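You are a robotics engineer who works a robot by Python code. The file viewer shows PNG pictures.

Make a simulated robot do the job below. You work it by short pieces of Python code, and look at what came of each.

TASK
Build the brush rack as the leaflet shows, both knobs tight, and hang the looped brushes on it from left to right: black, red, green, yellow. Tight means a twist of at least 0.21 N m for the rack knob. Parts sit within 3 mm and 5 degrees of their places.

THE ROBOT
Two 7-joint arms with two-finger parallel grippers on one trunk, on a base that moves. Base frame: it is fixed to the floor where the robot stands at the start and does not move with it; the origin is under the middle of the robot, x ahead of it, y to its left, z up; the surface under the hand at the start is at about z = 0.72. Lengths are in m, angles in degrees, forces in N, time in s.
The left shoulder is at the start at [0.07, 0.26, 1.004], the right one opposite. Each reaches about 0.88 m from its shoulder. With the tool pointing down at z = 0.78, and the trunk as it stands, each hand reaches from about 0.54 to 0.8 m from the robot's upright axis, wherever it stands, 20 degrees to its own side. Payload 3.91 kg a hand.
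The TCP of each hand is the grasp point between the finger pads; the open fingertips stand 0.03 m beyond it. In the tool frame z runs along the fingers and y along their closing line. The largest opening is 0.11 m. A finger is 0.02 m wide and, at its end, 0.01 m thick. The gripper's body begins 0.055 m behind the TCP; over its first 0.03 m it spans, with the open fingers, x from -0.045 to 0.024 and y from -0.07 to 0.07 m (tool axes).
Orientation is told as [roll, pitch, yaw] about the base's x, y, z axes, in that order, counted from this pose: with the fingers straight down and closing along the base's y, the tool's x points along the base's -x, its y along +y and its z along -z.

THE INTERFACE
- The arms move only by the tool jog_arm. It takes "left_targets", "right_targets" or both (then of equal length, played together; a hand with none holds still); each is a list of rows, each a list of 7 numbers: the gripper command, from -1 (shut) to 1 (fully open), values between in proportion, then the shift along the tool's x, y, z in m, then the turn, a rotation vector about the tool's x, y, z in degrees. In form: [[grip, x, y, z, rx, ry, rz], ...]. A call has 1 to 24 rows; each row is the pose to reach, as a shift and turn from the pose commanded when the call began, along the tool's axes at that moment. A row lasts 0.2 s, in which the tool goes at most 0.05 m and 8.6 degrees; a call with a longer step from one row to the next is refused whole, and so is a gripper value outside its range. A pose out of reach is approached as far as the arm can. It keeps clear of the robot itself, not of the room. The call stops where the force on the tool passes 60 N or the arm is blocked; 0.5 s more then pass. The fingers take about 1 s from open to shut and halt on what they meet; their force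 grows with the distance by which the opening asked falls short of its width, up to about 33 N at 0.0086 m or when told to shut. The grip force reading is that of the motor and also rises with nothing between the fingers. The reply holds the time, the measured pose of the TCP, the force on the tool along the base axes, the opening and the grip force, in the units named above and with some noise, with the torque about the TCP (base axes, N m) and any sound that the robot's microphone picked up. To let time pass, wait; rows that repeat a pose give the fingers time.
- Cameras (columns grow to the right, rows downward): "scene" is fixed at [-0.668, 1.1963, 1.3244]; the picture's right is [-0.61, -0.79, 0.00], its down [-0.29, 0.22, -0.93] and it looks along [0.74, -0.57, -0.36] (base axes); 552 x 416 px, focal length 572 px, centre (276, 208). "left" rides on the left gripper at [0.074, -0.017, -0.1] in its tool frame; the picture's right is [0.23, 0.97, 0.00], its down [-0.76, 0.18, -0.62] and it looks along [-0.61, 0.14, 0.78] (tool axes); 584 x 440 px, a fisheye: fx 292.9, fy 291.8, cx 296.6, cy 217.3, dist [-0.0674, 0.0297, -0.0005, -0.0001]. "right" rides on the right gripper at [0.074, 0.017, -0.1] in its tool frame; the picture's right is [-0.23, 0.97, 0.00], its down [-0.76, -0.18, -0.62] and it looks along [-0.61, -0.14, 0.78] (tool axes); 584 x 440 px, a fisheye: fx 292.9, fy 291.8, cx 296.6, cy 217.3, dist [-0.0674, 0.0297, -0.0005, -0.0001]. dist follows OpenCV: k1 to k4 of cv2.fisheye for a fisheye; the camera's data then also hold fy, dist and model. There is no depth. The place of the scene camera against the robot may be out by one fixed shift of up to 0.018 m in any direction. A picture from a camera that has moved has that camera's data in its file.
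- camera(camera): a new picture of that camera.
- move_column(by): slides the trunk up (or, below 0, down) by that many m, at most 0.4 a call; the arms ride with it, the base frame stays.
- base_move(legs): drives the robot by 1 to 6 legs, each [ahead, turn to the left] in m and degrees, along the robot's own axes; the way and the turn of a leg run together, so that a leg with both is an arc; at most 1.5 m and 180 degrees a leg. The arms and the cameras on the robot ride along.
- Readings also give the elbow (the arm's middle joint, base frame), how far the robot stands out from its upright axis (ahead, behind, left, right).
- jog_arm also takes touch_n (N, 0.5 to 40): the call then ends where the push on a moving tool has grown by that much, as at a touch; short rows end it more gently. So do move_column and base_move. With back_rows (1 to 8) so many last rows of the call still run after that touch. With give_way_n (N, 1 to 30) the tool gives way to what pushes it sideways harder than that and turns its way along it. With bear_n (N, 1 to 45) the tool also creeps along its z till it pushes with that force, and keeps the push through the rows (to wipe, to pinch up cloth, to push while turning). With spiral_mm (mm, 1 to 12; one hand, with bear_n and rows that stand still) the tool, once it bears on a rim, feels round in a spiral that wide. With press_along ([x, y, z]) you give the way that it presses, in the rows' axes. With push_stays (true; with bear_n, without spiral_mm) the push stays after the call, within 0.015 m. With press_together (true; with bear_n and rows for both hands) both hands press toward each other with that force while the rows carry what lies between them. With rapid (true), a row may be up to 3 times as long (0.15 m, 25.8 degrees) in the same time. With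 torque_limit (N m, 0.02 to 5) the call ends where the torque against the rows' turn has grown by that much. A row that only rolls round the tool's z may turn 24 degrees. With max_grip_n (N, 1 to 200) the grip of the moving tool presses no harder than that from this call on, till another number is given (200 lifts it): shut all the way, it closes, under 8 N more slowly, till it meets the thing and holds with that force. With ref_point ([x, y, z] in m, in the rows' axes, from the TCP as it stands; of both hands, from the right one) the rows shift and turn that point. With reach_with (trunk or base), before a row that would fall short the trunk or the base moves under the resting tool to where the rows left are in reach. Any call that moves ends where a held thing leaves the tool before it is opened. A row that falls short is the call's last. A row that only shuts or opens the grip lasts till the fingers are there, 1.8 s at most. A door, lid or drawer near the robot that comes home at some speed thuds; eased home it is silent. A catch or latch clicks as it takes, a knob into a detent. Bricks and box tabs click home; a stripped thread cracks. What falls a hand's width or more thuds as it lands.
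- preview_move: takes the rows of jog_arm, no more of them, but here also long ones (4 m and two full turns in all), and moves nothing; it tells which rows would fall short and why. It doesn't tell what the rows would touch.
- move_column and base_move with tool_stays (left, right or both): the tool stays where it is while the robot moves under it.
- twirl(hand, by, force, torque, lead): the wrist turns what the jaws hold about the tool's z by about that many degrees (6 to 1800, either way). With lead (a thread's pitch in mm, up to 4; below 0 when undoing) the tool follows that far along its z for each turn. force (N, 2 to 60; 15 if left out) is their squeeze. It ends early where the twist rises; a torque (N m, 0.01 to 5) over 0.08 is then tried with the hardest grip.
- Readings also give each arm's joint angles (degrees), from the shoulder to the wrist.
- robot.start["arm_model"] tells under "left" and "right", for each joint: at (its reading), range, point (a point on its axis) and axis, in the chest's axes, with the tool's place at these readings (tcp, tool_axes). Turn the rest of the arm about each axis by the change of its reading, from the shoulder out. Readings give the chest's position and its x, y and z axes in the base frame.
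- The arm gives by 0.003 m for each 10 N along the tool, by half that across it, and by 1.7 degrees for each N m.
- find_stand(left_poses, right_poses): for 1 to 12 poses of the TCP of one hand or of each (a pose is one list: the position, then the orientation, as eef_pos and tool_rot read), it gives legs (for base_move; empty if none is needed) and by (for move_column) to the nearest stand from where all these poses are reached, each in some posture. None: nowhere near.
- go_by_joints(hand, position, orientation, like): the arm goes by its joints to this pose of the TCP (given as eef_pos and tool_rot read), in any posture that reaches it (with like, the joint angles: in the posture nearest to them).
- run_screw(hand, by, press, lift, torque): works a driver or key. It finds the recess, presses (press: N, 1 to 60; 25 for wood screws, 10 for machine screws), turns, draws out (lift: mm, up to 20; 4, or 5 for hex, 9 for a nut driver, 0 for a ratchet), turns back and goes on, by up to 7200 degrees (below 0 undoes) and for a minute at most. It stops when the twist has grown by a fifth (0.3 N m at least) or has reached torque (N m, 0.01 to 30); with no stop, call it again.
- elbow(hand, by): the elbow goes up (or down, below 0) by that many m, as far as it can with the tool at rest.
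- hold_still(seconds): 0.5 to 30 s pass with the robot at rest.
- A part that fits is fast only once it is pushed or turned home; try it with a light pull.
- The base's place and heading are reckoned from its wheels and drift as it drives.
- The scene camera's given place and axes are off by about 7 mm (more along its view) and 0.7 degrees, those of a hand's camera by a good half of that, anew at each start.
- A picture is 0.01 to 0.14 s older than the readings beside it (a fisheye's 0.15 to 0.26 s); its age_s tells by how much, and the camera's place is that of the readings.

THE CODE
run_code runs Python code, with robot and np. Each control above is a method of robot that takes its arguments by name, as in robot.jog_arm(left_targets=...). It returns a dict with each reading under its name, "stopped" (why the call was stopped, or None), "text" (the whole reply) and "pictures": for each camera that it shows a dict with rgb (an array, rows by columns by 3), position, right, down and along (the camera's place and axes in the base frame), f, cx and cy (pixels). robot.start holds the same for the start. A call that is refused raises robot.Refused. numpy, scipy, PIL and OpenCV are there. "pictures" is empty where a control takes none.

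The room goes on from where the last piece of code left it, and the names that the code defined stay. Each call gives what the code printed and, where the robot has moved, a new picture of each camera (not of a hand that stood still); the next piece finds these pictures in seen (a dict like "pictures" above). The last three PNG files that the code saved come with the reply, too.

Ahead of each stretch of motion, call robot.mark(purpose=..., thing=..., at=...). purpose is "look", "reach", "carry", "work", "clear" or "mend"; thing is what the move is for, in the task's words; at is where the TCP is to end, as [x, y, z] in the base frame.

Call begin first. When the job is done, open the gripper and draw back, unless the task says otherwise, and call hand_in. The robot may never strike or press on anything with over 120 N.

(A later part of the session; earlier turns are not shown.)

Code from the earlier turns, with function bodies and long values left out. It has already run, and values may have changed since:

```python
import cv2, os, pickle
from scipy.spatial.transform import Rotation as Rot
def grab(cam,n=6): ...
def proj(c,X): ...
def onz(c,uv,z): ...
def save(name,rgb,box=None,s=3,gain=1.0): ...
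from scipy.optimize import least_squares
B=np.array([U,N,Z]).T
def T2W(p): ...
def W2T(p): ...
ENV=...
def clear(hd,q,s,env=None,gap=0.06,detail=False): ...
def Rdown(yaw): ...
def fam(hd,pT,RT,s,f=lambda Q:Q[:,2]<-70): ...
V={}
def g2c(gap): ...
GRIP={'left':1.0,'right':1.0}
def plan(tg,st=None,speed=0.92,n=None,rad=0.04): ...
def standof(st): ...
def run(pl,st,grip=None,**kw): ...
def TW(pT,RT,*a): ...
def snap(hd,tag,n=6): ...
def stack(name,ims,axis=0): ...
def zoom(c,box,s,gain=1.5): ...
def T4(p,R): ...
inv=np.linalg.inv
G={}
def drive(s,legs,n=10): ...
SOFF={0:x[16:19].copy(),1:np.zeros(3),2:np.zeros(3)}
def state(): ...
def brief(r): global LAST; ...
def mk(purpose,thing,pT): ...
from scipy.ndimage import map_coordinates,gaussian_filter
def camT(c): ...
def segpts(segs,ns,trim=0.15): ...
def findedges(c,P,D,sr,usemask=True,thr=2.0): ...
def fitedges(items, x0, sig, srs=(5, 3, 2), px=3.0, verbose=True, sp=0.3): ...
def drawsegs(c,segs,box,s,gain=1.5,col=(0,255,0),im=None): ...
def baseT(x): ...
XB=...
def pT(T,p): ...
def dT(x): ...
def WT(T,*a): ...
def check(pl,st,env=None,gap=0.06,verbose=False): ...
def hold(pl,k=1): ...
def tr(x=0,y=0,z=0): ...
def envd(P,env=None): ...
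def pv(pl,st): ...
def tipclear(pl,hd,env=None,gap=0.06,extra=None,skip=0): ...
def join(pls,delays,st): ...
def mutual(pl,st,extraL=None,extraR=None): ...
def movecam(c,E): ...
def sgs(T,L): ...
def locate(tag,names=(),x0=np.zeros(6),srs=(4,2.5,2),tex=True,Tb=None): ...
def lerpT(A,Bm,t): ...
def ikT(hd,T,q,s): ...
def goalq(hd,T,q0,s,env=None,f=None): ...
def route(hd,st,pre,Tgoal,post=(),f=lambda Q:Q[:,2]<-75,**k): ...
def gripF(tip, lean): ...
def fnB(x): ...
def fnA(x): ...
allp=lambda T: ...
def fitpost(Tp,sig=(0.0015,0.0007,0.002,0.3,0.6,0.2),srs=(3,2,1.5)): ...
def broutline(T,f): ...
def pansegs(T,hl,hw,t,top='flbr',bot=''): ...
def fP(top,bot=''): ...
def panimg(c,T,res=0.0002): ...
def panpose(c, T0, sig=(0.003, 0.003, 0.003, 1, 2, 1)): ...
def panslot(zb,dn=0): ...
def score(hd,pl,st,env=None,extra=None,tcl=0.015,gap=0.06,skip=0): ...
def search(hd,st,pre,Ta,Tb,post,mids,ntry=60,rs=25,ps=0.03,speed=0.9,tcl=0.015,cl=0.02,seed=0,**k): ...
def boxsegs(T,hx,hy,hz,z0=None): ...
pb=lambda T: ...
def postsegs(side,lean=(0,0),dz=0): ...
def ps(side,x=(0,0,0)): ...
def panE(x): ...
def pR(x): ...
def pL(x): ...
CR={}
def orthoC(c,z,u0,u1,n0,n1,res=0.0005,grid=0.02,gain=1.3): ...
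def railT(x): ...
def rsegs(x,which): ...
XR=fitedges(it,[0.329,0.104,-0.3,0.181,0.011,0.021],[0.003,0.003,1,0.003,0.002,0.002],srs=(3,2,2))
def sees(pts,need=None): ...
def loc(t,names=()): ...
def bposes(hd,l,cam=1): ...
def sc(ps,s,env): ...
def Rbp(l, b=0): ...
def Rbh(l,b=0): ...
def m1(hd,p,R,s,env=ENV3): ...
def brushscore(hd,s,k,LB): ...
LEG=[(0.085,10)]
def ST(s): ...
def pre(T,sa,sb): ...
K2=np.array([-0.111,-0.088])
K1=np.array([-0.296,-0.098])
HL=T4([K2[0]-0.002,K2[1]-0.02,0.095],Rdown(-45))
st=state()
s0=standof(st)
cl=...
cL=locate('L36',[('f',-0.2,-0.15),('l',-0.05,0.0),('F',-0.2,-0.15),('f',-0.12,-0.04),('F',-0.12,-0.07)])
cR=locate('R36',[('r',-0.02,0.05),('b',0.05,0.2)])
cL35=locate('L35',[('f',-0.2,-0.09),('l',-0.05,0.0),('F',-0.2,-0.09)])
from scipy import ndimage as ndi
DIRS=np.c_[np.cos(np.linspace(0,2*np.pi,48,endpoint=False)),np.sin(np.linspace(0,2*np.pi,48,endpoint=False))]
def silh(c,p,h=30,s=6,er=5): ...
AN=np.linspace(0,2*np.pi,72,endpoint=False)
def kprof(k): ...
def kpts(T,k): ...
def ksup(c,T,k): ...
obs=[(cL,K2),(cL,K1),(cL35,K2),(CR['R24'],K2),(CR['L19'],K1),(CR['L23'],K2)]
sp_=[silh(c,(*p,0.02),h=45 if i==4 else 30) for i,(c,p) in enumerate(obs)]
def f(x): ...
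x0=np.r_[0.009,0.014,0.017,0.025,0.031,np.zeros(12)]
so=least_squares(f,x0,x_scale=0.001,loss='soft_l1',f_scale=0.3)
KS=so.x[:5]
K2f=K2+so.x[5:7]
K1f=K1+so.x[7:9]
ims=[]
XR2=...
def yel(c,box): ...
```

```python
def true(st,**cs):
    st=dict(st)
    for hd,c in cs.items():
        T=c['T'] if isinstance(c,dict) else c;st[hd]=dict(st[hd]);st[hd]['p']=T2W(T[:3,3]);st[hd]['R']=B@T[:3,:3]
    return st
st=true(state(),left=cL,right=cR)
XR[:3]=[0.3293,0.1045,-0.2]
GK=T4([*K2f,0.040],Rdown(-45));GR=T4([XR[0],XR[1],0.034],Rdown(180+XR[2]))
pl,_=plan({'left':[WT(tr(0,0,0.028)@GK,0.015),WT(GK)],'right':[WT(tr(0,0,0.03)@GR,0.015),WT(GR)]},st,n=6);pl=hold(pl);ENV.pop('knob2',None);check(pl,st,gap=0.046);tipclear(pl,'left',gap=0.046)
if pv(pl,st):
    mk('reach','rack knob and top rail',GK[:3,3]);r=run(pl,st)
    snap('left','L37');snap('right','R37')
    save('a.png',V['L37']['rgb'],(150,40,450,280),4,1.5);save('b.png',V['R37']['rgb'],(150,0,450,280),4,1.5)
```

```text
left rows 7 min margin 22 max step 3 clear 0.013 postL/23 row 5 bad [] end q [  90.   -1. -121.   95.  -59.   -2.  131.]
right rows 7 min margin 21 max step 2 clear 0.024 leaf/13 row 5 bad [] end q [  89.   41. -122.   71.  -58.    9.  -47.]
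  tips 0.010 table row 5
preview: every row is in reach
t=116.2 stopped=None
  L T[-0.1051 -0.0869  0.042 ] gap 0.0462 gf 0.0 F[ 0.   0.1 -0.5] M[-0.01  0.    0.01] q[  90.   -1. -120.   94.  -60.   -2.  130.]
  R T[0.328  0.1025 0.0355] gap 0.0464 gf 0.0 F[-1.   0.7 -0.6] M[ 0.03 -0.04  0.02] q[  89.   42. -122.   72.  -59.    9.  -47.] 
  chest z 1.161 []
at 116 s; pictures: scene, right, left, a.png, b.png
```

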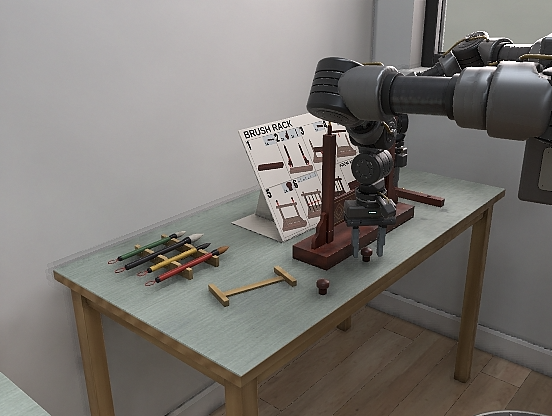

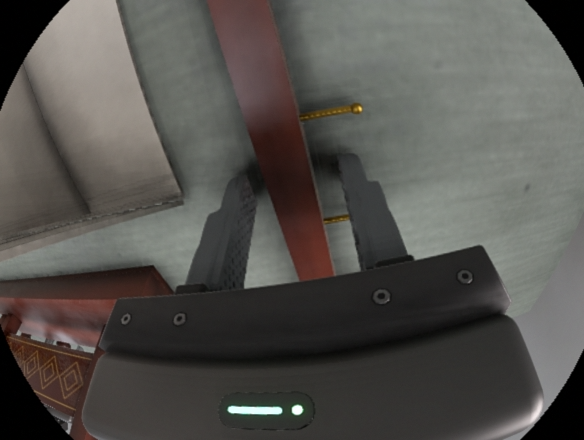

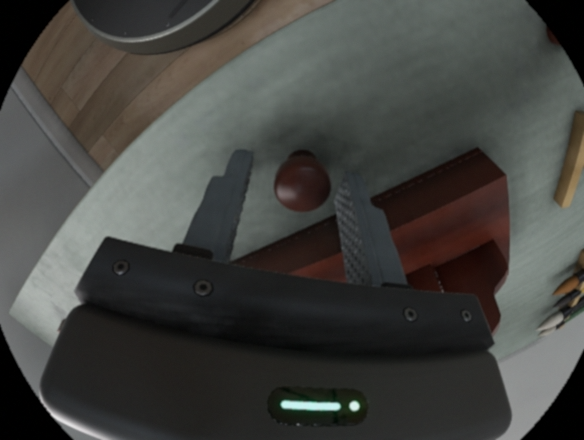

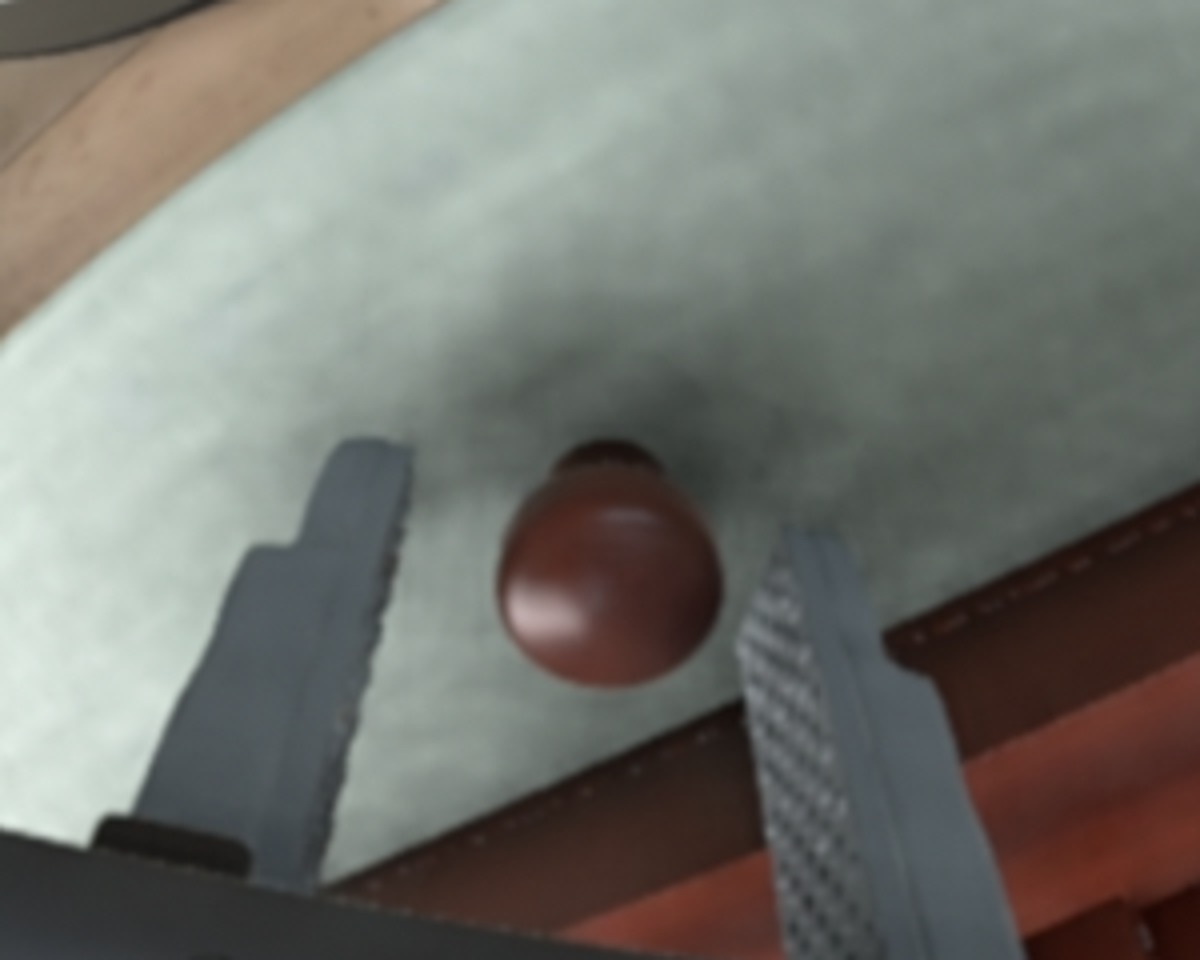

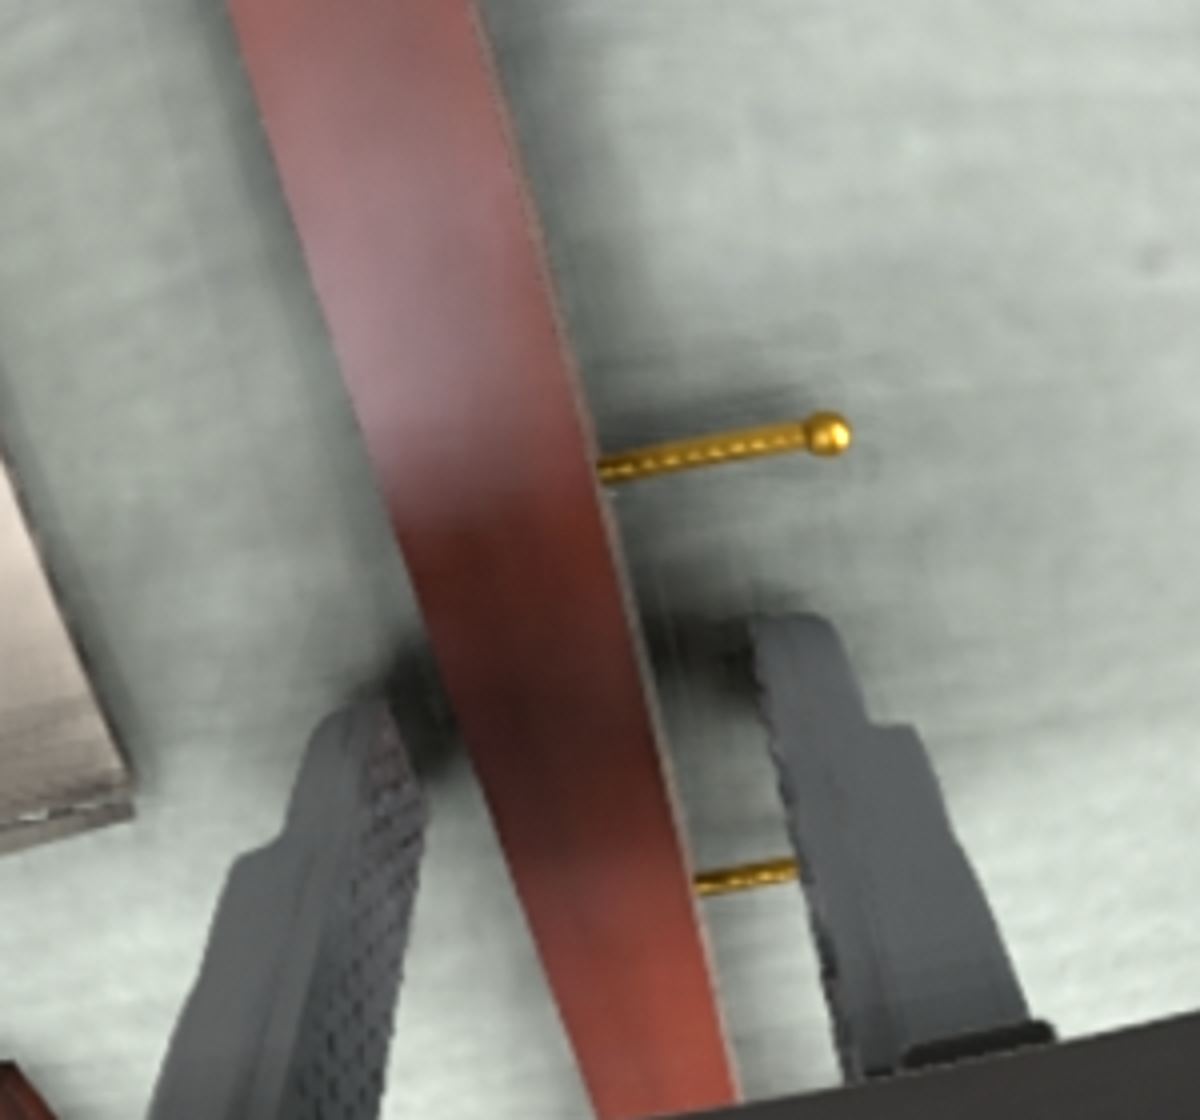

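```python
from scipy.ndimage import gaussian_filter1d
def edge1(c,uv,nr,sr):
    s=np.arange(-sr-1.5,sr+1.51,0.25);t=np.c_[-nr[:,1],nr[:,0]];g3=np.sqrt(c['rgb'].clip(0))*11;pr=0
    for k in(-1,0,1):
        q=uv[:,None]+nr[:,None]*s[None,:,None]+t[:,None]*k*0.8;pr=pr+np.stack([map_coordinates(g3[...,ch],[q[...,1],q[...,0]],order=1,mode='nearest') for ch in range(3)],-1)/3
    g=np.linalg.norm(gaussian_filter1d(pr,2.2,axis=1,order=1),axis=2)*4;g2=g.copy();g2[:,:6]=0;g2[:,-6:]=0
    i=(g2*np.exp(-0.5*(s/(1.5*sr))**2)).argmax(1).clip(1,len(s)-2);k=np.arange(len(uv));a,b,cc=g[k,i-1],g[k,i],g[k,i+1]
    off=s[i]+0.25*np.clip(0.5*(a-cc)/(a-2*b+cc-1e-9),-1,1);return uv+nr*off[:,None],(b>=a)&(b>=cc)&(b>2)
def fitknob(c,T0,sig=(0.003,0.003,0.0003,0.05,0.05),srs=(5,3,2),sel=None,k=None):
    k=KS if k is None else k;x=np.zeros(5);sig=np.array(sig);Tx=lambda x:T0@dT(np.r_[x,0])
    for sr in srs:
        uv=proj(c,kpts(Tx(x),k));i=(uv@DIRS.T).argmax(0);e,ok=edge1(c,uv[i],DIRS,sr)
        _,fi,cnt=np.unique(i,return_index=True,return_counts=True)
        if sel is not None:ok&=sel
        f=lambda x:(ksup(c,Tx(x),k)-(e*DIRS).sum(1))[ok]
        x=least_squares(lambda x:np.r_[np.sign(f(x))*np.sqrt(2*np.log1p((f(x)/0.3)**2/2)),x/sig],x,x_scale=sig).x
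    print('knob',(x*[1e3,1e3,1e3,1,1]).round(2),ok.sum(),'res %.2f mean %.2f'%(np.median(np.abs(f(x))),np.median(f(x))));return Tx(x)
def ksegs(T,k=None):
    P_=kpts(T,KS if k is None else k).reshape(-1,72,3);return [(P_[j,a],P_[j,(a+3)%72]) for j in(0,2,3,6) for a in range(0,72,3)]
cL=locate('L37',[('f',-0.2,-0.155),('l',-0.05,0.0),('F',-0.2,-0.155),('f',-0.11,-0.06),('F',-0.11,-0.08)]);cR=locate('R37',[('r',0.02,0.05),('b',0.08,0.2)])
Tk=fitknob(cL,tr(*K2f,0));print(Tk[:3,3],'in tool',(pT(inv(cL['T']),pT(Tk,(0,0,0.023)))*1e3).round(1),cL['T'][:3,3])
XR2=fitedges([(cR,lambda x:sgs(railT(x),[((-0.08,XR[4],XR[5]),(0.08,XR[4],XR[5])),((-0.08,-XR[4],XR[5]),(0.08,-XR[4],XR[5]))]),False)],XR[:3],[0.002,0.0002,0.5],srs=(3,2))
Tr=railT(np.r_[XR2,XR[3:]]);print('tool in rail',(inv(Tr)@cR['T']).round(4))
for box in((306,105,335,124),(328,213,346,226),(351,101,365,116)):
    uv=yel(cR,box);print([pT(inv(Tr),onz(cR,uv,z)).round(4) for z in(0.0105,0.013,0.015)])
stack('a.png',[drawsegs(cL,ksegs(Tk),(260,135,345,220),8,2)])
```

```text
L37 {'table': 19} tex only [ 0.17  4.38  0.23  0.09 -0.03 -0.03] all [-0.01  4.87  1.25 -0.17  0.05 -0.11] res tex 0.05 edge 0.04
R37 {'table': 48} tex only [-3.32 -0.1   0.   -0.04 -0.14 -0.48] all [-2.97  0.01  0.71 -0.06  0.1  -0.44] res tex 0.22 edge 0.08
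knob [-0.99  0.17 -0.92  0.01  0.  ] 38 res 0.18 mean 0.17
[-0.1077 -0.0886 -0.0009] in tool [ 1.   2.6 18.3] [-0.1051 -0.0898  0.0403]
x [ 0.3295  0.1045 -0.517 ] 
+- [0.0001 0.0002 0.0913] [(45, 0.34)]
tool in rail [[ 1.      0.0098  0.0004 -0.0025]
 [ 0.0098 -1.      0.0003 -0.0015]
 [ 0.0004 -0.0003 -1.      0.0356]
 [ 0.      0.      0.      1.    ]]
[array([ 0.0307, -0.0204,  0.0105]), array([ 0.0315, -0.0203,  0.013 ]), array([ 0.0322, -0.0203,  0.015 ])]
[array([-0.0313, -0.0184,  0.0105]), array([-0.0292, -0.0185,  0.013 ]), array([-0.0276, -0.0185,  0.015 ])]
[array([ 0.0303, -0.0371,  0.0105]), array([ 0.0312, -0.0367,  0.013 ]), array([ 0.0319, -0.0365,  0.015 ])]
at 116 s; pictures: a.png
```

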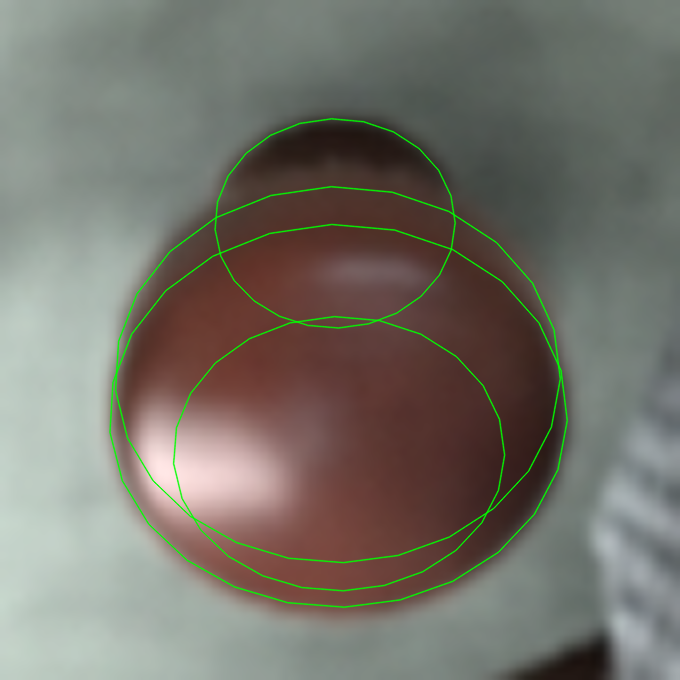

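```python
mk('reach','rack knob and top rail',GK[:3,3])
dR=inv(cR['T'])@Tr@T4([0.0007,0,0.0345],np.diag([1.,-1,-1]));vR=np.r_[dR[:3,3],Rot.from_matrix(dR[:3,:3]).as_rotvec(degrees=True)];print(vR.round(4))
vL=[0.0013,0.0024,0,0,0,0]
r=robot.jog_arm(left_targets=[[g2c(0.04),*vL],[-1,*vL]],right_targets=[[g2c(0.036),*vR],[-1,*vR]]);GRIP['left']=GRIP['right']=-1.;brief(r)
snap('left','L38');snap('right','R38')
cL=locate('L38',[('f',-0.2,-0.155),('l',-0.05,0.0),('F',-0.2,-0.155),('f',-0.11,-0.06),('F',-0.11,-0.08)]);cR=locate('R38',[('r',0.02,0.05),('b',0.08,0.2)])
Tk=fitknob(cL,tr(*K2f,0));print(Tk[:3,3],'in tool',(pT(inv(cL['T']),pT(Tk,(0,0,0.023)))*1e3).round(1),cL['T'][:3,3])
stack('a.png',[zoom(cL,(240,120,360,230),6,2),drawsegs(cL,ksegs(Tk),(240,120,360,230),6,2)],1);save('b.png',V['R38']['rgb'],(150,0,450,280),4,1.5)
```

```text
[ 0.0032 -0.0014  0.0011 -0.0191 -0.0221  0.5602]
t=117.4 stopped=None
  L T[-0.1091 -0.0847  0.0423] gap 0.0262 gf 32.8 F[-0.2 -1.3 -0.5] M[-0.04 -0.04  0.  ] q[  90.   -1. -120.   94.  -60.   -2.  130.]
  R T[0.3262 0.1061 0.0354] gap 0.0214 gf 32.9 F[0.7 0.7 0.5] M[-0.07 -0.    0.01] q[  89.   41. -122.   71.  -59.    9.  -47.] 
  chest z 1.161 []
L38 {'table': 17} tex only [ 0.82  4.4   0.85  0.11 -0.06 -0.1 ] all [ 1.24  5.33  2.1  -0.21  0.03 -0.05] res tex 0.04 edge 0.05
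R38 {'table': 49} tex only [-3.41  0.57  0.61 -0.06 -0.25 -0.05] all [-2.93  0.81  1.37 -0.11  0.04 -0.04] res tex 0.23 edge 0.05
knob [-1.31 -0.24 -0.74  0.01  0.  ] 29 res 0.20 mean 0.17
[-0.108  -0.089  -0.0007] in tool [-0.7 -0.4 17.9] [-0.1087 -0.0893  0.0401]
at 117 s; pictures: scene, right, left, a.png, b.png
```

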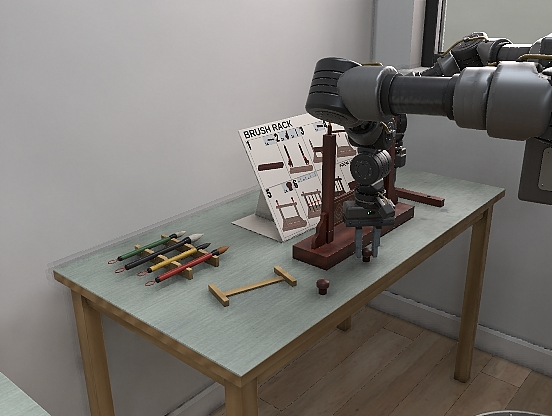

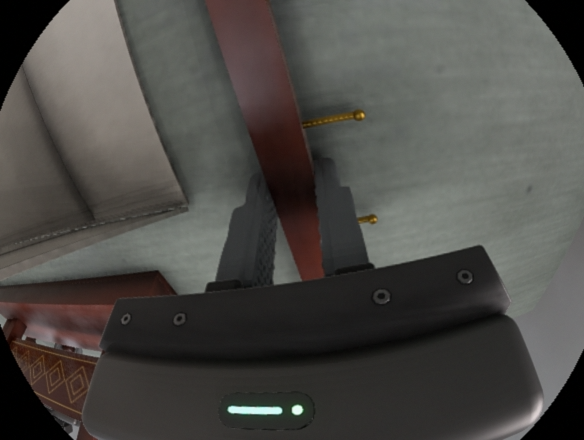

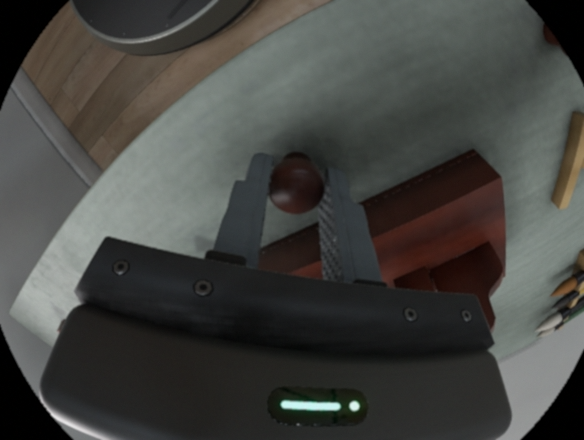

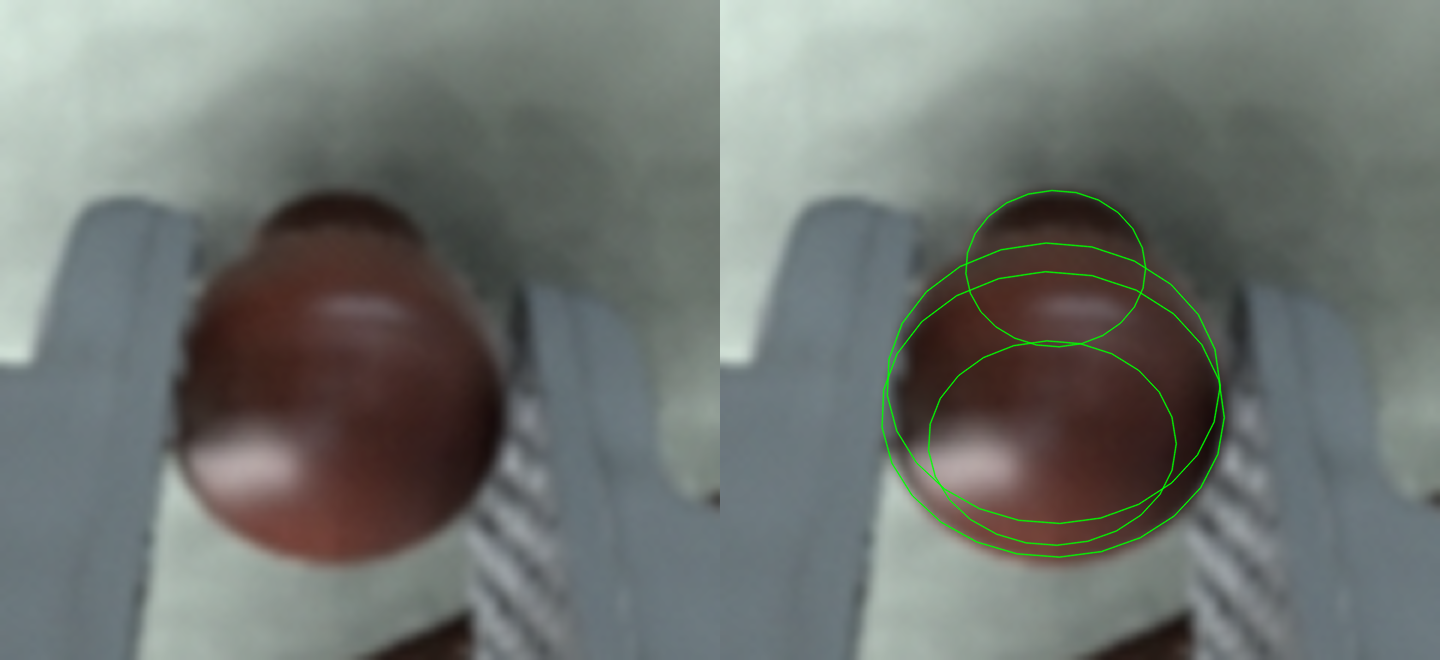

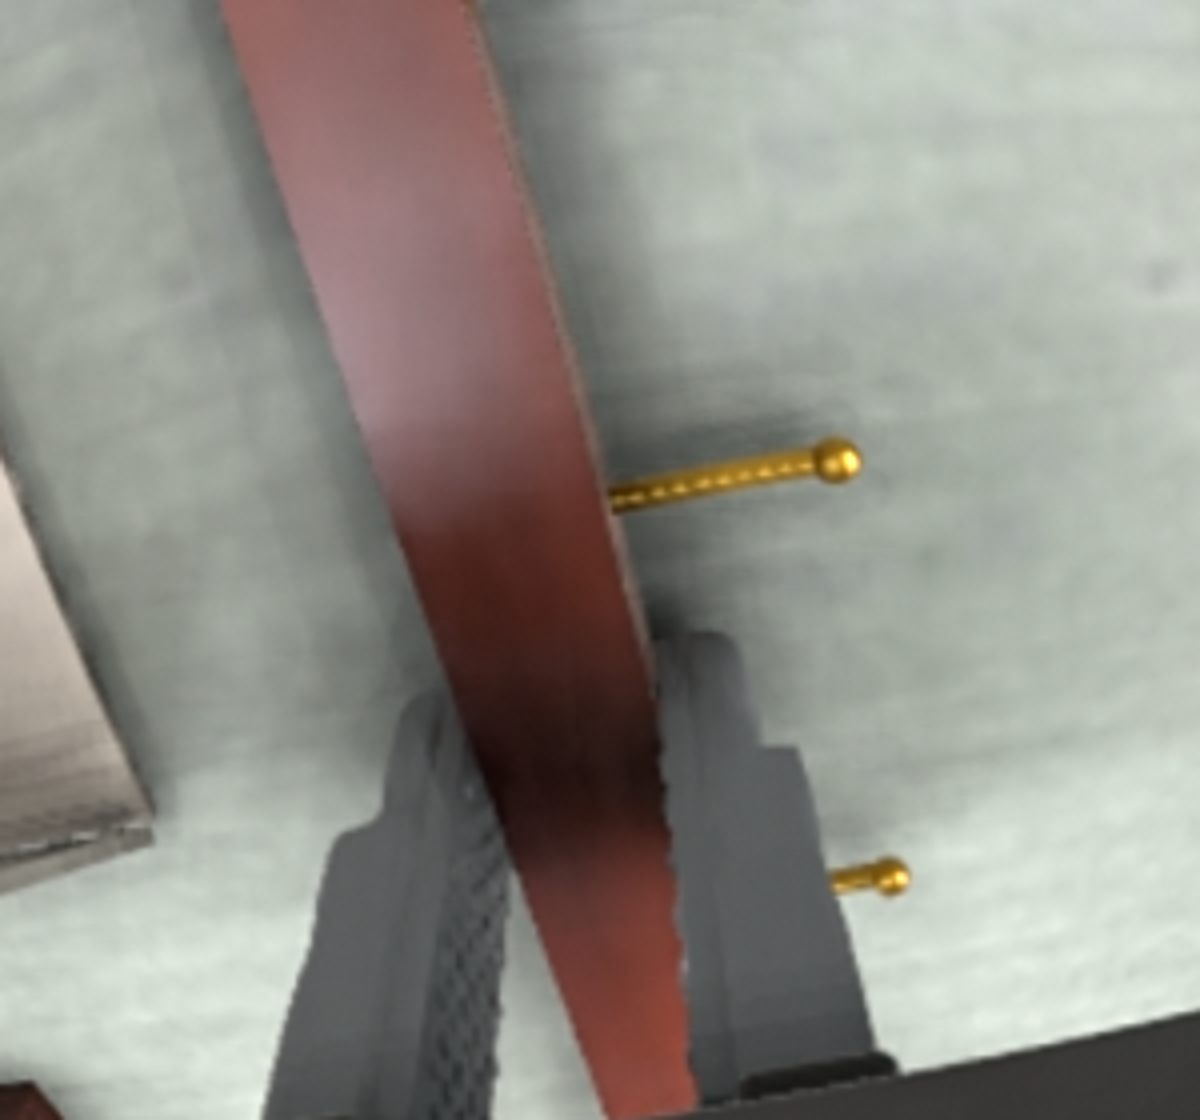

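```python
def ballfit(c,p,r=0.003,dirs=None):
    # centre of a ball from its outline on the side away from the shank
    uv0=proj(c,p);J=np.array([proj(c,p+e*1e-3)-uv0 for e in np.eye(3)]).T/1e-3;Mx=J@J.T;rad=r*np.sqrt(((DIRS@Mx)*DIRS).sum(1));off=r*(DIRS@Mx)/np.sqrt(((DIRS@Mx)*DIRS).sum(1))[:,None]
    sh=J@dirs;sh/=np.linalg.norm(sh);sel=DIRS@sh<0.55;uv=uv0.copy()
    g=c['rgb'];best_=None
    for sr in(3,2,1.5):
        e,ok=edge1(c,uv+off,DIRS,sr);ok&=sel;A_=np.c_[DIRS,np.ones(48)][ok];b_=((e-uv)*DIRS).sum(1)[ok]-rad[ok]
        x=least_squares(lambda x:np.r_[A_@x-b_,x[2]*0.5],np.zeros(3),loss='soft_l1',f_scale=0.2).x;uv=uv+x[:2]
    return uv,x[2],rad.mean()
CR['R36']=locate('R36',[('r',-0.02,0.05),('b',0.05,0.2)]);CR['R37']=locate('R37',[('r',0.02,0.05),('b',0.08,0.2)]);CR['R35']=locate('R35',[('r',-0.05,0.05),('f',0.1,0.2)]);CR['R5']=loc('R5')
Tr0=railT(XR);ob=[]
for t,ks in(('R3',(3,2,1)),('R36',(2,)),('R37',(2,)),('R35',(0,1)),('R7',(0,1,2))):
    for k in ks:
        p=pT(Tr0,((k-1.5)*0.0608,-0.0368,0.0135));uv,dr,rad=ballfit(CR[t],p,0.003,Tr0[:3,1]);ob.append((t,k,uv));print(t,k,uv.round(1),(uv-proj(CR[t],p)).round(1),'%.2f %.1f'%(dr,rad))
f=lambda x:np.concatenate([proj(CR[t],pT(Tr0,((k-1.5)*x[0]+x[3],x[1],x[2])))-uv for t,k,uv in ob])
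so=least_squares(f,[0.0608,-0.0368,0.0135,0],x_scale=0.001,loss='soft_l1',f_scale=0.5);print(so.x.round(4),f(so.x).round(1));PEG=so.x[:3]
```

```text
R36 {'table': 120} tex only [ 0.06 -2.12  1.05 -0.1  -0.05 -0.11] all [ 0.47 -2.54  2.04 -0.01  0.17 -0.02] res tex 0.14 edge 0.09
R37 {'table': 48} tex only [-3.32 -0.1   0.   -0.04 -0.14 -0.48] all [-2.97  0.01  0.71 -0.06  0.1  -0.44] res tex 0.22 edge 0.08
R35 {'table': 108} tex only [-4.22  0.84  1.58  0.1  -0.07 -0.03] all [-4.31  0.96  1.53  0.07 -0.09 -0.02] res tex 0.16 edge 0.04
R5 {'table': 8} tex only [0. 0. 0. 0. 0. 0.] all [0. 0. 0. 0. 0. 0.] res tex 0.58 edge -1.00
R3 3 [129.3 214.8] [ 0.9 -3.1] -0.27 3.1
R3 2 [ 91.1 226.3] [ 1.1 -1.6] -1.12 2.7
R3 1 [ 61.5 233.9] [ 0.1 -1.9] -0.98 2.4
R36 2 [334.4  83.6] [-0.3 -0.9] -0.43 4.7
R37 2 [355.7 107.9] [ 0.2 -1.7] -0.88 6.6
R35 0 [154.  108.9] [2.9 0.5] -1.44 4.1
R35 1 [115.2  41.9] [ 2.4 -0.3] -1.23 4.0
R7 0 [156.  119.8] [-0.7 -1.4] -0.14 1.7
R7 1 [186.  108.7] [ 0.2 -0.9] -0.67 1.8
R7 2 [219.6  96.7] [ 1.  -1.4] -0.56 1.8
[ 0.0615 -0.0368  0.0107 -0.0004] [ 0.8  1.   0.1 -0.1  0.8  0.4 -0.2  0.1 -1.3 -0.  -0.2 -0.1  0.2  0.6  0.6  1.2 -0.1  0.6 -0.6  0.9]
at 117 s; pictures: none, as the robot has not moved
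```

```python
def intoolT(c):
    # the camera in its own tool frame
    return movecam(c,inv(c['T']))
def pegp(k,dy=0):return np.array([(k-1.5)*PEG[0],PEG[1]+dy,PEG[2]])
def railinhand(tag,G0):
    ct=intoolT(camT(tag));T0=inv(G0);bs=[]
    for k in(1,2):
        uv,dr,rad=ballfit(ct,pT(T0,pegp(k)),0.0026,T0[:3,1]);bs.append((k,uv))
    w,h=XR[4:6];sgf=lambda T:sgs(T,[((0.015,w,h),(0.08,w,h)),((-0.05,w,h),(-0.025,w,h)),((0.015,-w,h),(0.08,-w,h))]);x=np.zeros(7)
    sig=np.array([0.003,0.001,0.001,0.3,0.5,0.3,0.0005])
    def sg(x):
        w_=w+x[6];return sgs(T0@dT(x[:6]),[((0.018,w_,h),(0.08,w_,h)),((0.018,-w_,h),(0.08,-w_,h))])
    for sr in(3,2):
        e,nr,ok=findedges(ct,*segpts(sg(x),[20,20]),sr,False)
        f=lambda x:np.r_[(((proj(ct,segpts(sg(x),[20,20])[0])-e)*nr).sum(1))[ok]/0.6,np.concatenate([proj(ct,pT(T0@dT(x[:6]),pegp(k)))-uv for k,uv in bs])/0.3,x/sig]
        x=least_squares(f,x,x_scale=sig,loss='soft_l1').x
    print('rail',(x*[1e3,1e3,1e3,1,1,1,1e3]).round(2),[uv.round(2) for k,uv in bs],f(x)[-11:-7].round(1));return inv(T0@dT(x[:6]))
G0=inv(railT(XR))@cR['T'];print(G0.round(4))
G['rail']=railinhand('R38',T4([0.0,0,0.0345],np.diag([1.,-1,-1])));print(G['rail'].round(4))
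G['knob']=T4([0,0,0.0403],np.diag([1.,-1,-1]));KT=fitknob(intoolT(camT('L38')),inv(G['knob']),sig=(0.003,0.003,0.0001,0.05,0.05));print(KT[:3,3])
def railslot(dz):return baseT(XB)@tr(0,0,0.261+dz)
st=true(state(),left=cL,right=cR)
HRl=railslot(0.043)@G['rail'];WL=T4([-0.15,-0.115,0.36],Rdown(-90))
rp=[pT(inv(G['rail']),(x,y,z)) for x in np.linspace(-0.181,0.181,13) for y in(-0.011,0.011) for z in(0,0.021)]+[pT(inv(G['rail']),pegp(k,-0.003)) for k in range(4)]
ENV.pop('rail',None)
wR=[WT(tr(0.004,-0.004,0.05)@cR['T'],0.04),TW((0.335,0.05,0.22),Rdown(165),0.15),TW((0.24,-0.01,0.385),Rdown(122),0.15),WT(tr(0.05,-0.002,0.012)@HRl@dT([0,0,0,0,0,-4]),0.05),WT(HRl)]
plR,_=plan({'right':wR},st);n=len(plR['right'][0])
plL,_=plan({'left':[TW((-0.113,-0.104,0.08),Rdown(-48),0.04),WT(WL)]},st,n=n-4)
pl=hold(join({**plL,**plR},{},st));check(pl,st,gap=0.03);tipclear(pl,'right',gap=0.022,extra=rp,skip=2);tipclear(pl,'left',gap=0.028,skip=2);mutual(pl,st,extraR=[np.r_[p,0.003] for p in rp]);print(pv(pl,st))
print([round(envd(np.array(rp)@(B.T@R_).T+W2T(P_))[0],3) for P_,R_ in zip(*pl['right'])])
```

```text
[[ 0.9999 -0.01   -0.0001  0.0009]
 [-0.01   -0.9999  0.0003 -0.0004]
 [-0.0001 -0.0003 -1.      0.0345]
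 [ 0.      0.      0.      1.    ]]
rail [-1.24  0.59 -0.39  0.04 -0.38 -0.28  0.31] [array([369.25, 217.39]), array([358.15, 114.84])] [ 4.  -0.3 -0.3  0.2]
[[ 1.      0.0048 -0.0066  0.0015]
 [ 0.0048 -1.     -0.0007 -0.0006]
 [-0.0066  0.0007 -1.      0.0349]
 [ 0.      0.      0.      1.    ]]
knob [-0.26  0.48 -0.06 -0.01  0.01] 25 res 0.23 mean 0.18
[-0.0003 -0.0005  0.0404]
left rows 18 min margin 14 max step 5 clear 0.016 postL/23 row 0 bad [] end q [ 128.   12. -104.  113.  -70.   32.   92.]
right rows 18 min margin 1 max step 12 clear 0.033 leaf/13 row 0 bad [] end q [ 127.   10. -112.   92.  -73.   36.   90.]
  tips 0.011 postR row 16
  tips 0.052 base row 2
  hand to hand [0.353 0.359 0.353 0.343 0.322 0.294 0.265 0.237 0.21  0.182 0.149 0.109 0.074 0.05  0.053 0.064 0.059 0.059]
preview: every row is in reach
True
[np.float64(0.016), np.float64(0.05), np.float64(0.061), np.float64(0.07), np.float64(0.082), np.float64(0.098), np.float64(0.104), np.float64(0.082), np.float64(0.06), np.float64(0.038), np.float64(0.019), np.float64(0.021), np.float64(0.023), np.float64(0.022), np.float64(0.019), np.float64(0.014), np.float64(0.011), np.float64(0.011)]
at 117 s; pictures: scene
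```

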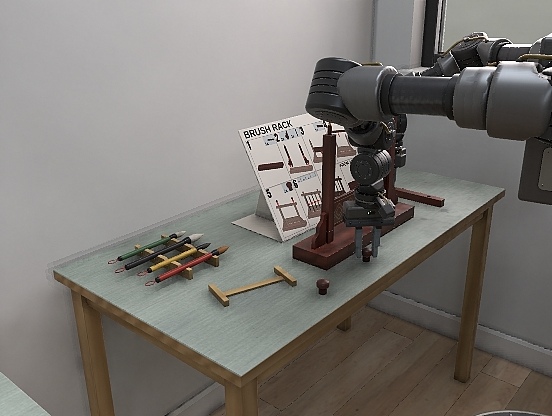

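```python
check({'right':pl['right']},st,verbose=True,gap=0.03)
s=standof(st)
for P_,R_ in list(zip(*pl['right']))[::2]:print(W2T(P_).round(3),fam('right',W2T(P_),B.T@R_,s,lambda Q:Q[:,2]<-20))
```

```text
0 [  91.   43. -121.   73.  -60.    9.  -47.] 0.033 leaf 13
    1 [  95.   45. -121.   77.  -64.    9.  -45.] 0.053 leaf 13
    2 [ 100.   48. -119.   84.  -69.    9.  -39.] 0.080 leafb 10
    3 [ 105.   50. -118.   90.  -74.    9.  -32.] 0.106 leafb 10
    4 [ 110.   52. -116.   95.  -78.   11.  -23.] 0.119 postR 11
    5 [ 115.   52. -115.  100.  -82.   14.  -11.] 0.103 postR 11
    6 [ 120.   50. -116.  103.  -83.   17.   -0.] 0.088 postR 11
    7 [ 125.   48. -118.  106.  -83.   21.   11.] 0.081 postR 11
    8 [ 129.   46. -118.  108.  -83.   25.   22.] 0.084 postR 11
    9 [ 131.   43. -118.  109.  -82.   28.   33.] 0.091 postR 11
    10 [ 133.   39. -117.  109.  -81.   31.   45.] 0.095 postR 27
    11 [ 133.   34. -116.  108.  -79.   33.   57.] 0.091 postR 27
    12 [ 132.   28. -114.  106.  -77.   34.   68.] 0.091 postR 27
    13 [ 130.   22. -113.  102.  -76.   35.   77.] 0.096 postR 28
    14 [ 129.   16. -112.   97.  -75.   36.   85.] 0.114 postR 28
    15 [ 128.   12. -112.   94.  -74.   36.   89.] 0.131 postR 28
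    16 [ 127.   10. -112.   92.  -73.   36.   90.] 0.131 postL 15
    17 [ 127.   10. -112.   92.  -73.   36.   90.] 0.131 postL 15
right rows 18 min margin 1 max step 12 clear 0.033 leaf/13 row 0 bad [] end q [ 127.   10. -112.   92.  -73.   36.   90.]
[0.331 0.104 0.052] m 23 [  92.   42. -124.   73.  -59.   10.  -46.] cl 0.033 leaf/13
[0.334 0.085 0.127] m 18 [ 102.   47. -123.   85.  -66.   10.  -38.] cl 0.081 leafb/10
[0.327 0.055 0.207] m 15 [ 117.   49. -131.   97.  -69.   15.  -20.] cl 0.119 postR/11
[0.301 0.029 0.278] m 12 [ 128.   47. -131.  105.  -72.   21.    2.] cl 0.089 postR/11
[0.265 0.009 0.334] m 13 [ 137.   42. -133.  109.  -71.   28.   24.] cl 0.084 postR/11
[ 0.211 -0.004  0.372] m 14 [ 142.   34. -133.  111.  -67.   35.   47.] cl 0.093 postR/27
[ 0.129 -0.005  0.384] m 18 [ 138.   25. -126.  107.  -66.   38.   70.] cl 0.093 postR/27
[ 0.043 -0.001  0.381] m 23 [ 136.   14. -124.  100.  -61.   40.   89.] cl 0.116 postR/28
[-0.002  0.001  0.372] m 22 [ 134.    7. -125.   95.  -58.   41.   96.] cl 0.132 postL/15
at 117 s; pictures: none, as the robot has not moved
```

```python
if pv(pl,st):
    mk('carry','top rail',HRl[:3,3]);r=run(pl,st)
    snap('left','L39');snap('right','R39')
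    save('a.png',V['L39']['rgb'],s=2,gain=1.4);save('b.png',V['R39']['rgb'],s=2,gain=1.4)
```

```text
preview: every row is in reach
t=121.5 stopped=None
  L T[-0.1481 -0.1112  0.3621] gap 0.0262 gf 32.7 F[-0.   0.7  0.1] M[-0.   -0.01 -0.03] q[ 128.   11. -104.  112.  -70.   32.   92.]
  R T[-0.0041 -0.0002  0.372 ] gap 0.0213 gf 32.7 F[-0.7 -0.3 -1.9] M[ 0.02 -0.01  0.  ] q[ 129.    9. -115.   93.  -70.   37.   92.] 
  chest z 1.161 []
at 121 s; pictures: scene, right, left, a.png, b.png
```

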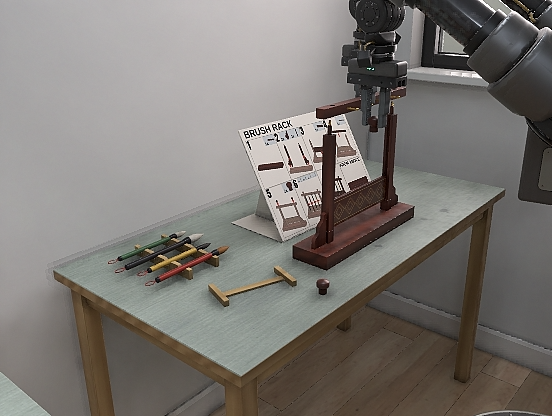

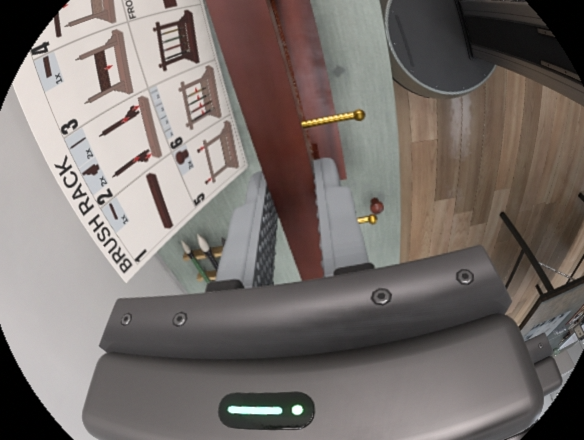

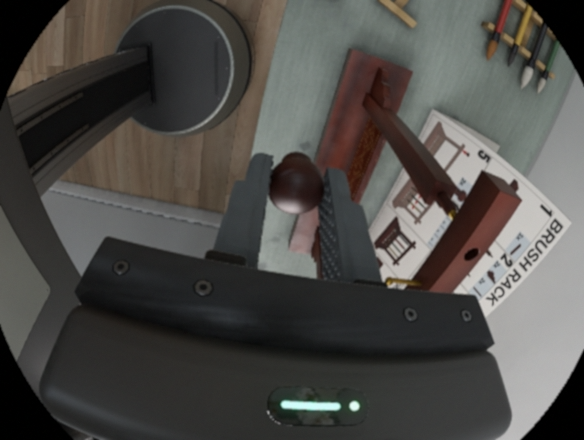

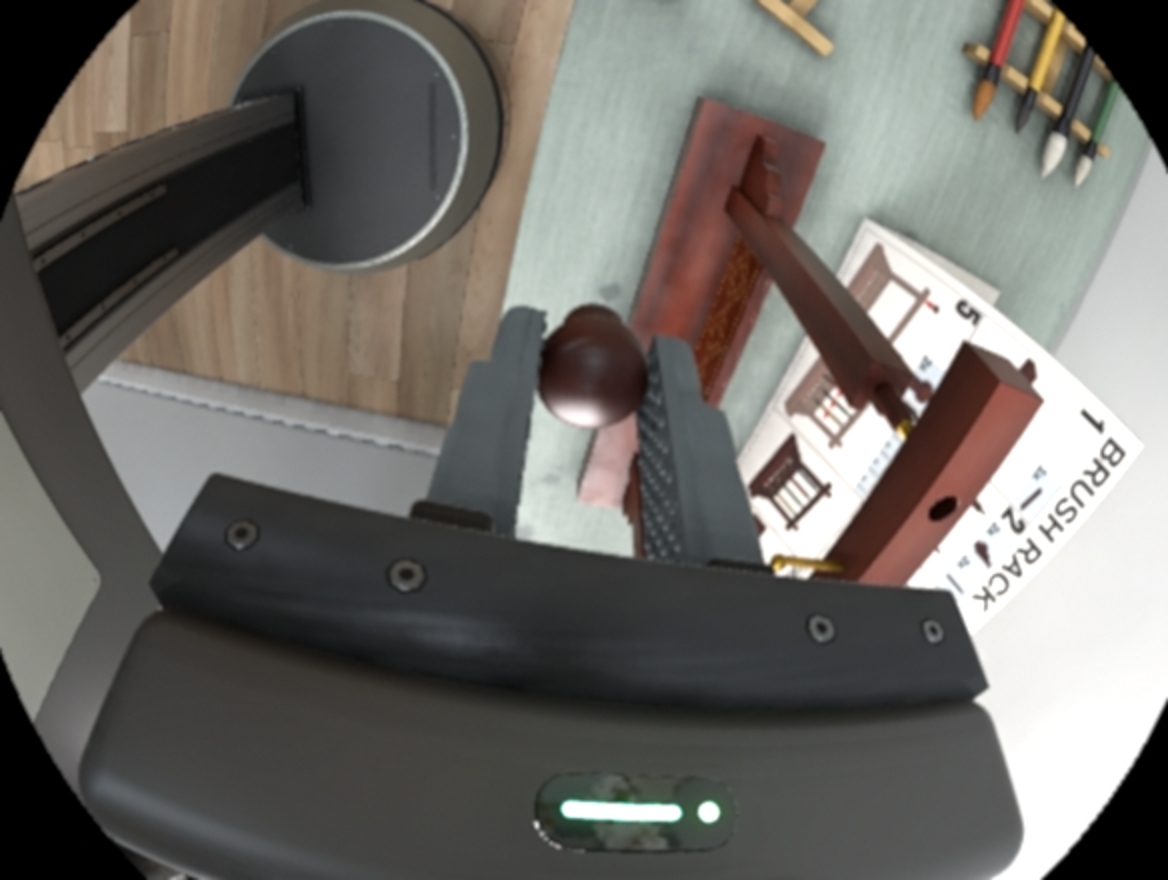

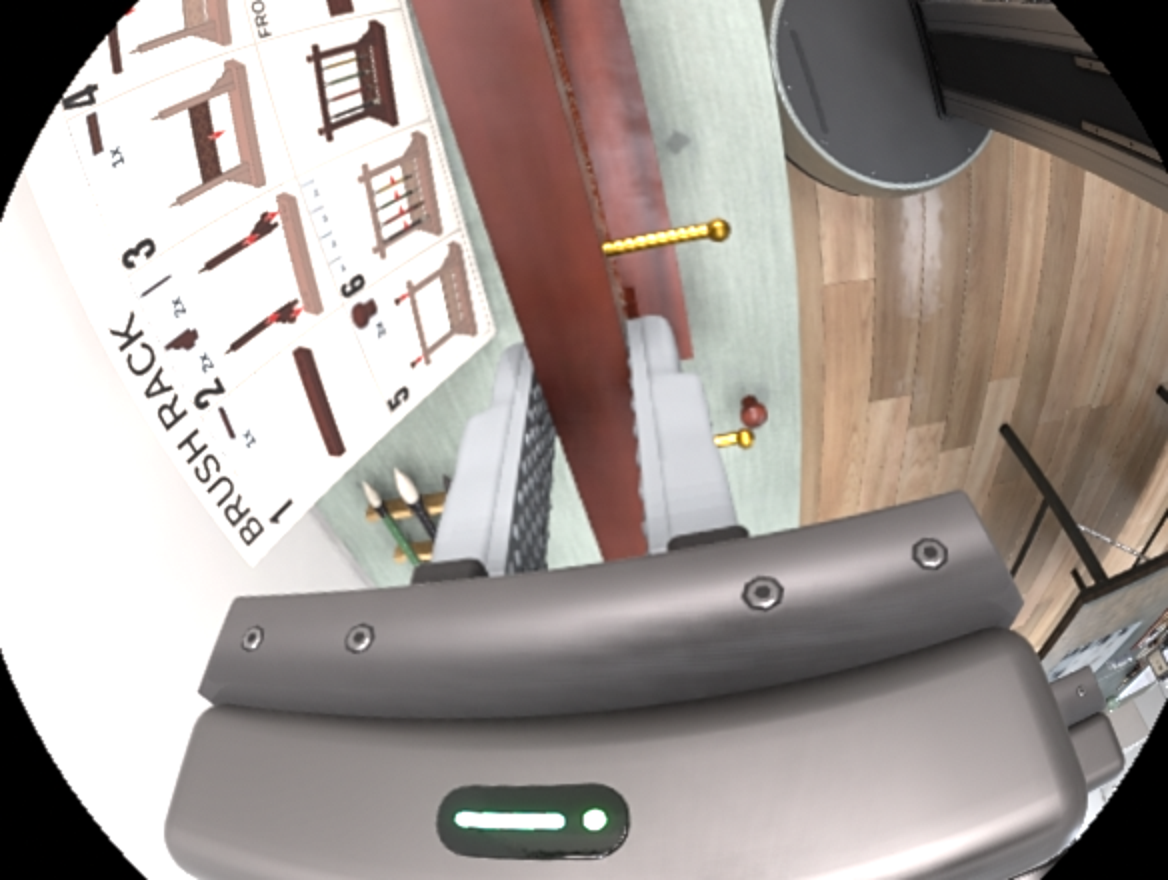

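```python
cL=locate('L39',[('f',-0.2,-0.08),('l',-0.05,0.05),('b',-0.2,-0.15)]);cR=locate('R39',[('f',-0.07,0.08)])
def ballY(c,p,r=0.0026):
    # ball centre from the yellow blob's end
    uv=proj(c,p);rad=r*293/np.linalg.norm(p-c['position']);s=8;h=int(rad*2.5)+3;x0,y0=(uv-h).astype(int)
    g=cv2.resize(c['rgb'][y0:y0+2*h,x0:x0+2*h].astype(np.float32),None,fx=s,fy=s,interpolation=cv2.INTER_CUBIC);b=g[...,2]/(g[...,1]+1)
    m=ndi.binary_fill_holes(ndi.binary_closing(b<0.5*(np.median(b)+np.percentile(b,4)),iterations=6));d=ndi.distance_transform_edt(m);jj,ii=np.nonzero(d>0.9*d.max())
    return (np.array([ii.mean(),jj.mean()])+0.5)/s-0.5+[x0,y0],d.max()/s,rad
def railinhand(tag,G0):
    ct=intoolT(camT(tag));T0=inv(G0);bs=[(k,ballY(ct,pT(T0,pegp(k)))) for k in(1,2)];print(bs);bs=[(k,b[0]) for k,b in bs]
    w,h=XR[4:6];x=np.zeros(7);sig=np.array([0.003,0.001,0.001,0.3,0.5,0.3,0.0005])
    def sg(x):
        w_=w+x[6];return sgs(T0@dT(x[:6]),[((0.018,w_,h),(0.08,w_,h)),((0.018,-w_,h),(0.08,-w_,h))])
    for sr in(3,2):
        e,nr,ok=findedges(ct,*segpts(sg(x),[20,20]),sr,False)
        f=lambda x:np.r_[(((proj(ct,segpts(sg(x),[20,20])[0])-e)*nr).sum(1))[ok]/0.6,np.concatenate([proj(ct,pT(T0@dT(x[:6]),pegp(k)))-uv for k,uv in bs])/0.3,x/sig]
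        x=least_squares(f,x,x_scale=sig,loss='soft_l1').x
    print('rail',(x*[1e3,1e3,1e3,1,1,1,1e3]).round(2),f(x)[-11:-7].round(1));return inv(T0@dT(x[:6]))
Gn=T4([0.0,0,0.0345],np.diag([1.,-1,-1]));Ga=railinhand('R38',Gn);G['rail']=railinhand('R39',Gn)
Trl=cR['T']@inv(G['rail']);Tb=baseT(XB)
for sg_ in(-1,1):print('hole',(pT(inv(Tb),pT(Trl,(sg_*0.1356,0,0)))*1e3).round(1))
def circ(T,p,r,n=16):
    a=np.linspace(0,2*np.pi,n+1);P_=[pT(T,np.array(p)+[r*np.cos(t),r*np.sin(t),0]) for t in a];return list(zip(P_[:-1],P_[1:]))
def railsegs(T):return boxsegs(T@tr(0,0,XR[5]/2),XR[3],XR[4],XR[5]/2)+circ(T,(-0.1356,0,XR[5]),0.0055)+circ(T,(0.1356,0,XR[5]),0.0055)+[(pT(T,pegp(k)),pT(T,pegp(k,0.0257))) for k in range(4)]
def postall(side,x=(0,0,0.001)):
    T=postsegs(side,x[:2],x[2]);return boxsegs(T@tr(0,0,0.13),0.0107,0.0107,0.13)+circ(T,(0,0,0.281),0.0052)+circ(T,(0,0,0.293),0.003)
box=(370,150,530,305);stack('a.png',[zoom(cL,box,5,1.6),drawsegs(cL,railsegs(Trl)+postall('L'),box,5,1.6)],1)
```

```text
L39 {'leaf': 130, 'table': 191} tex only [ 1.56  2.18 -0.27  0.09 -0.01 -0.15] all [ 2.19  1.69 -0.51  0.13  0.   -0.08] res tex 0.08 edge 0.15
R39 {'leaf': 391, 'table': 2} tex only [-3.92  3.69 -1.55 -0.    0.15  0.01] all [-3.91  3.9  -0.73 -0.1   0.14  0.  ] res tex 0.13 edge 0.14
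[(1, (array([371.7034, 218.6062]), np.float64(3.972562145517676), np.float64(4.606675388010791))), (2, (array([358.483, 114.625]), np.float64(5.367727638395972), np.float64(5.671659543190841)))]
rail [-1.34  0.24  0.55 -0.    0.38  0.03  0.31] [ 0.2 -0.9  0.4  0.4]
[(1, (array([371.7625, 218.6106]), np.float64(4.419417382415922), np.float64(4.60667538801079))), (2, (array([358.4375, 114.5585]), np.float64(5.273755777432247), np.float64(5.671659543190841)))]
rail [-1.54  0.16  0.17  0.03  0.71 -0.03  0.55] [ 0.1 -1.   0.8  0.4]
hole [-136.3   -6.3  307.3]
hole [134.9  -4.4 301.9]
at 121 s; pictures: a.png
```

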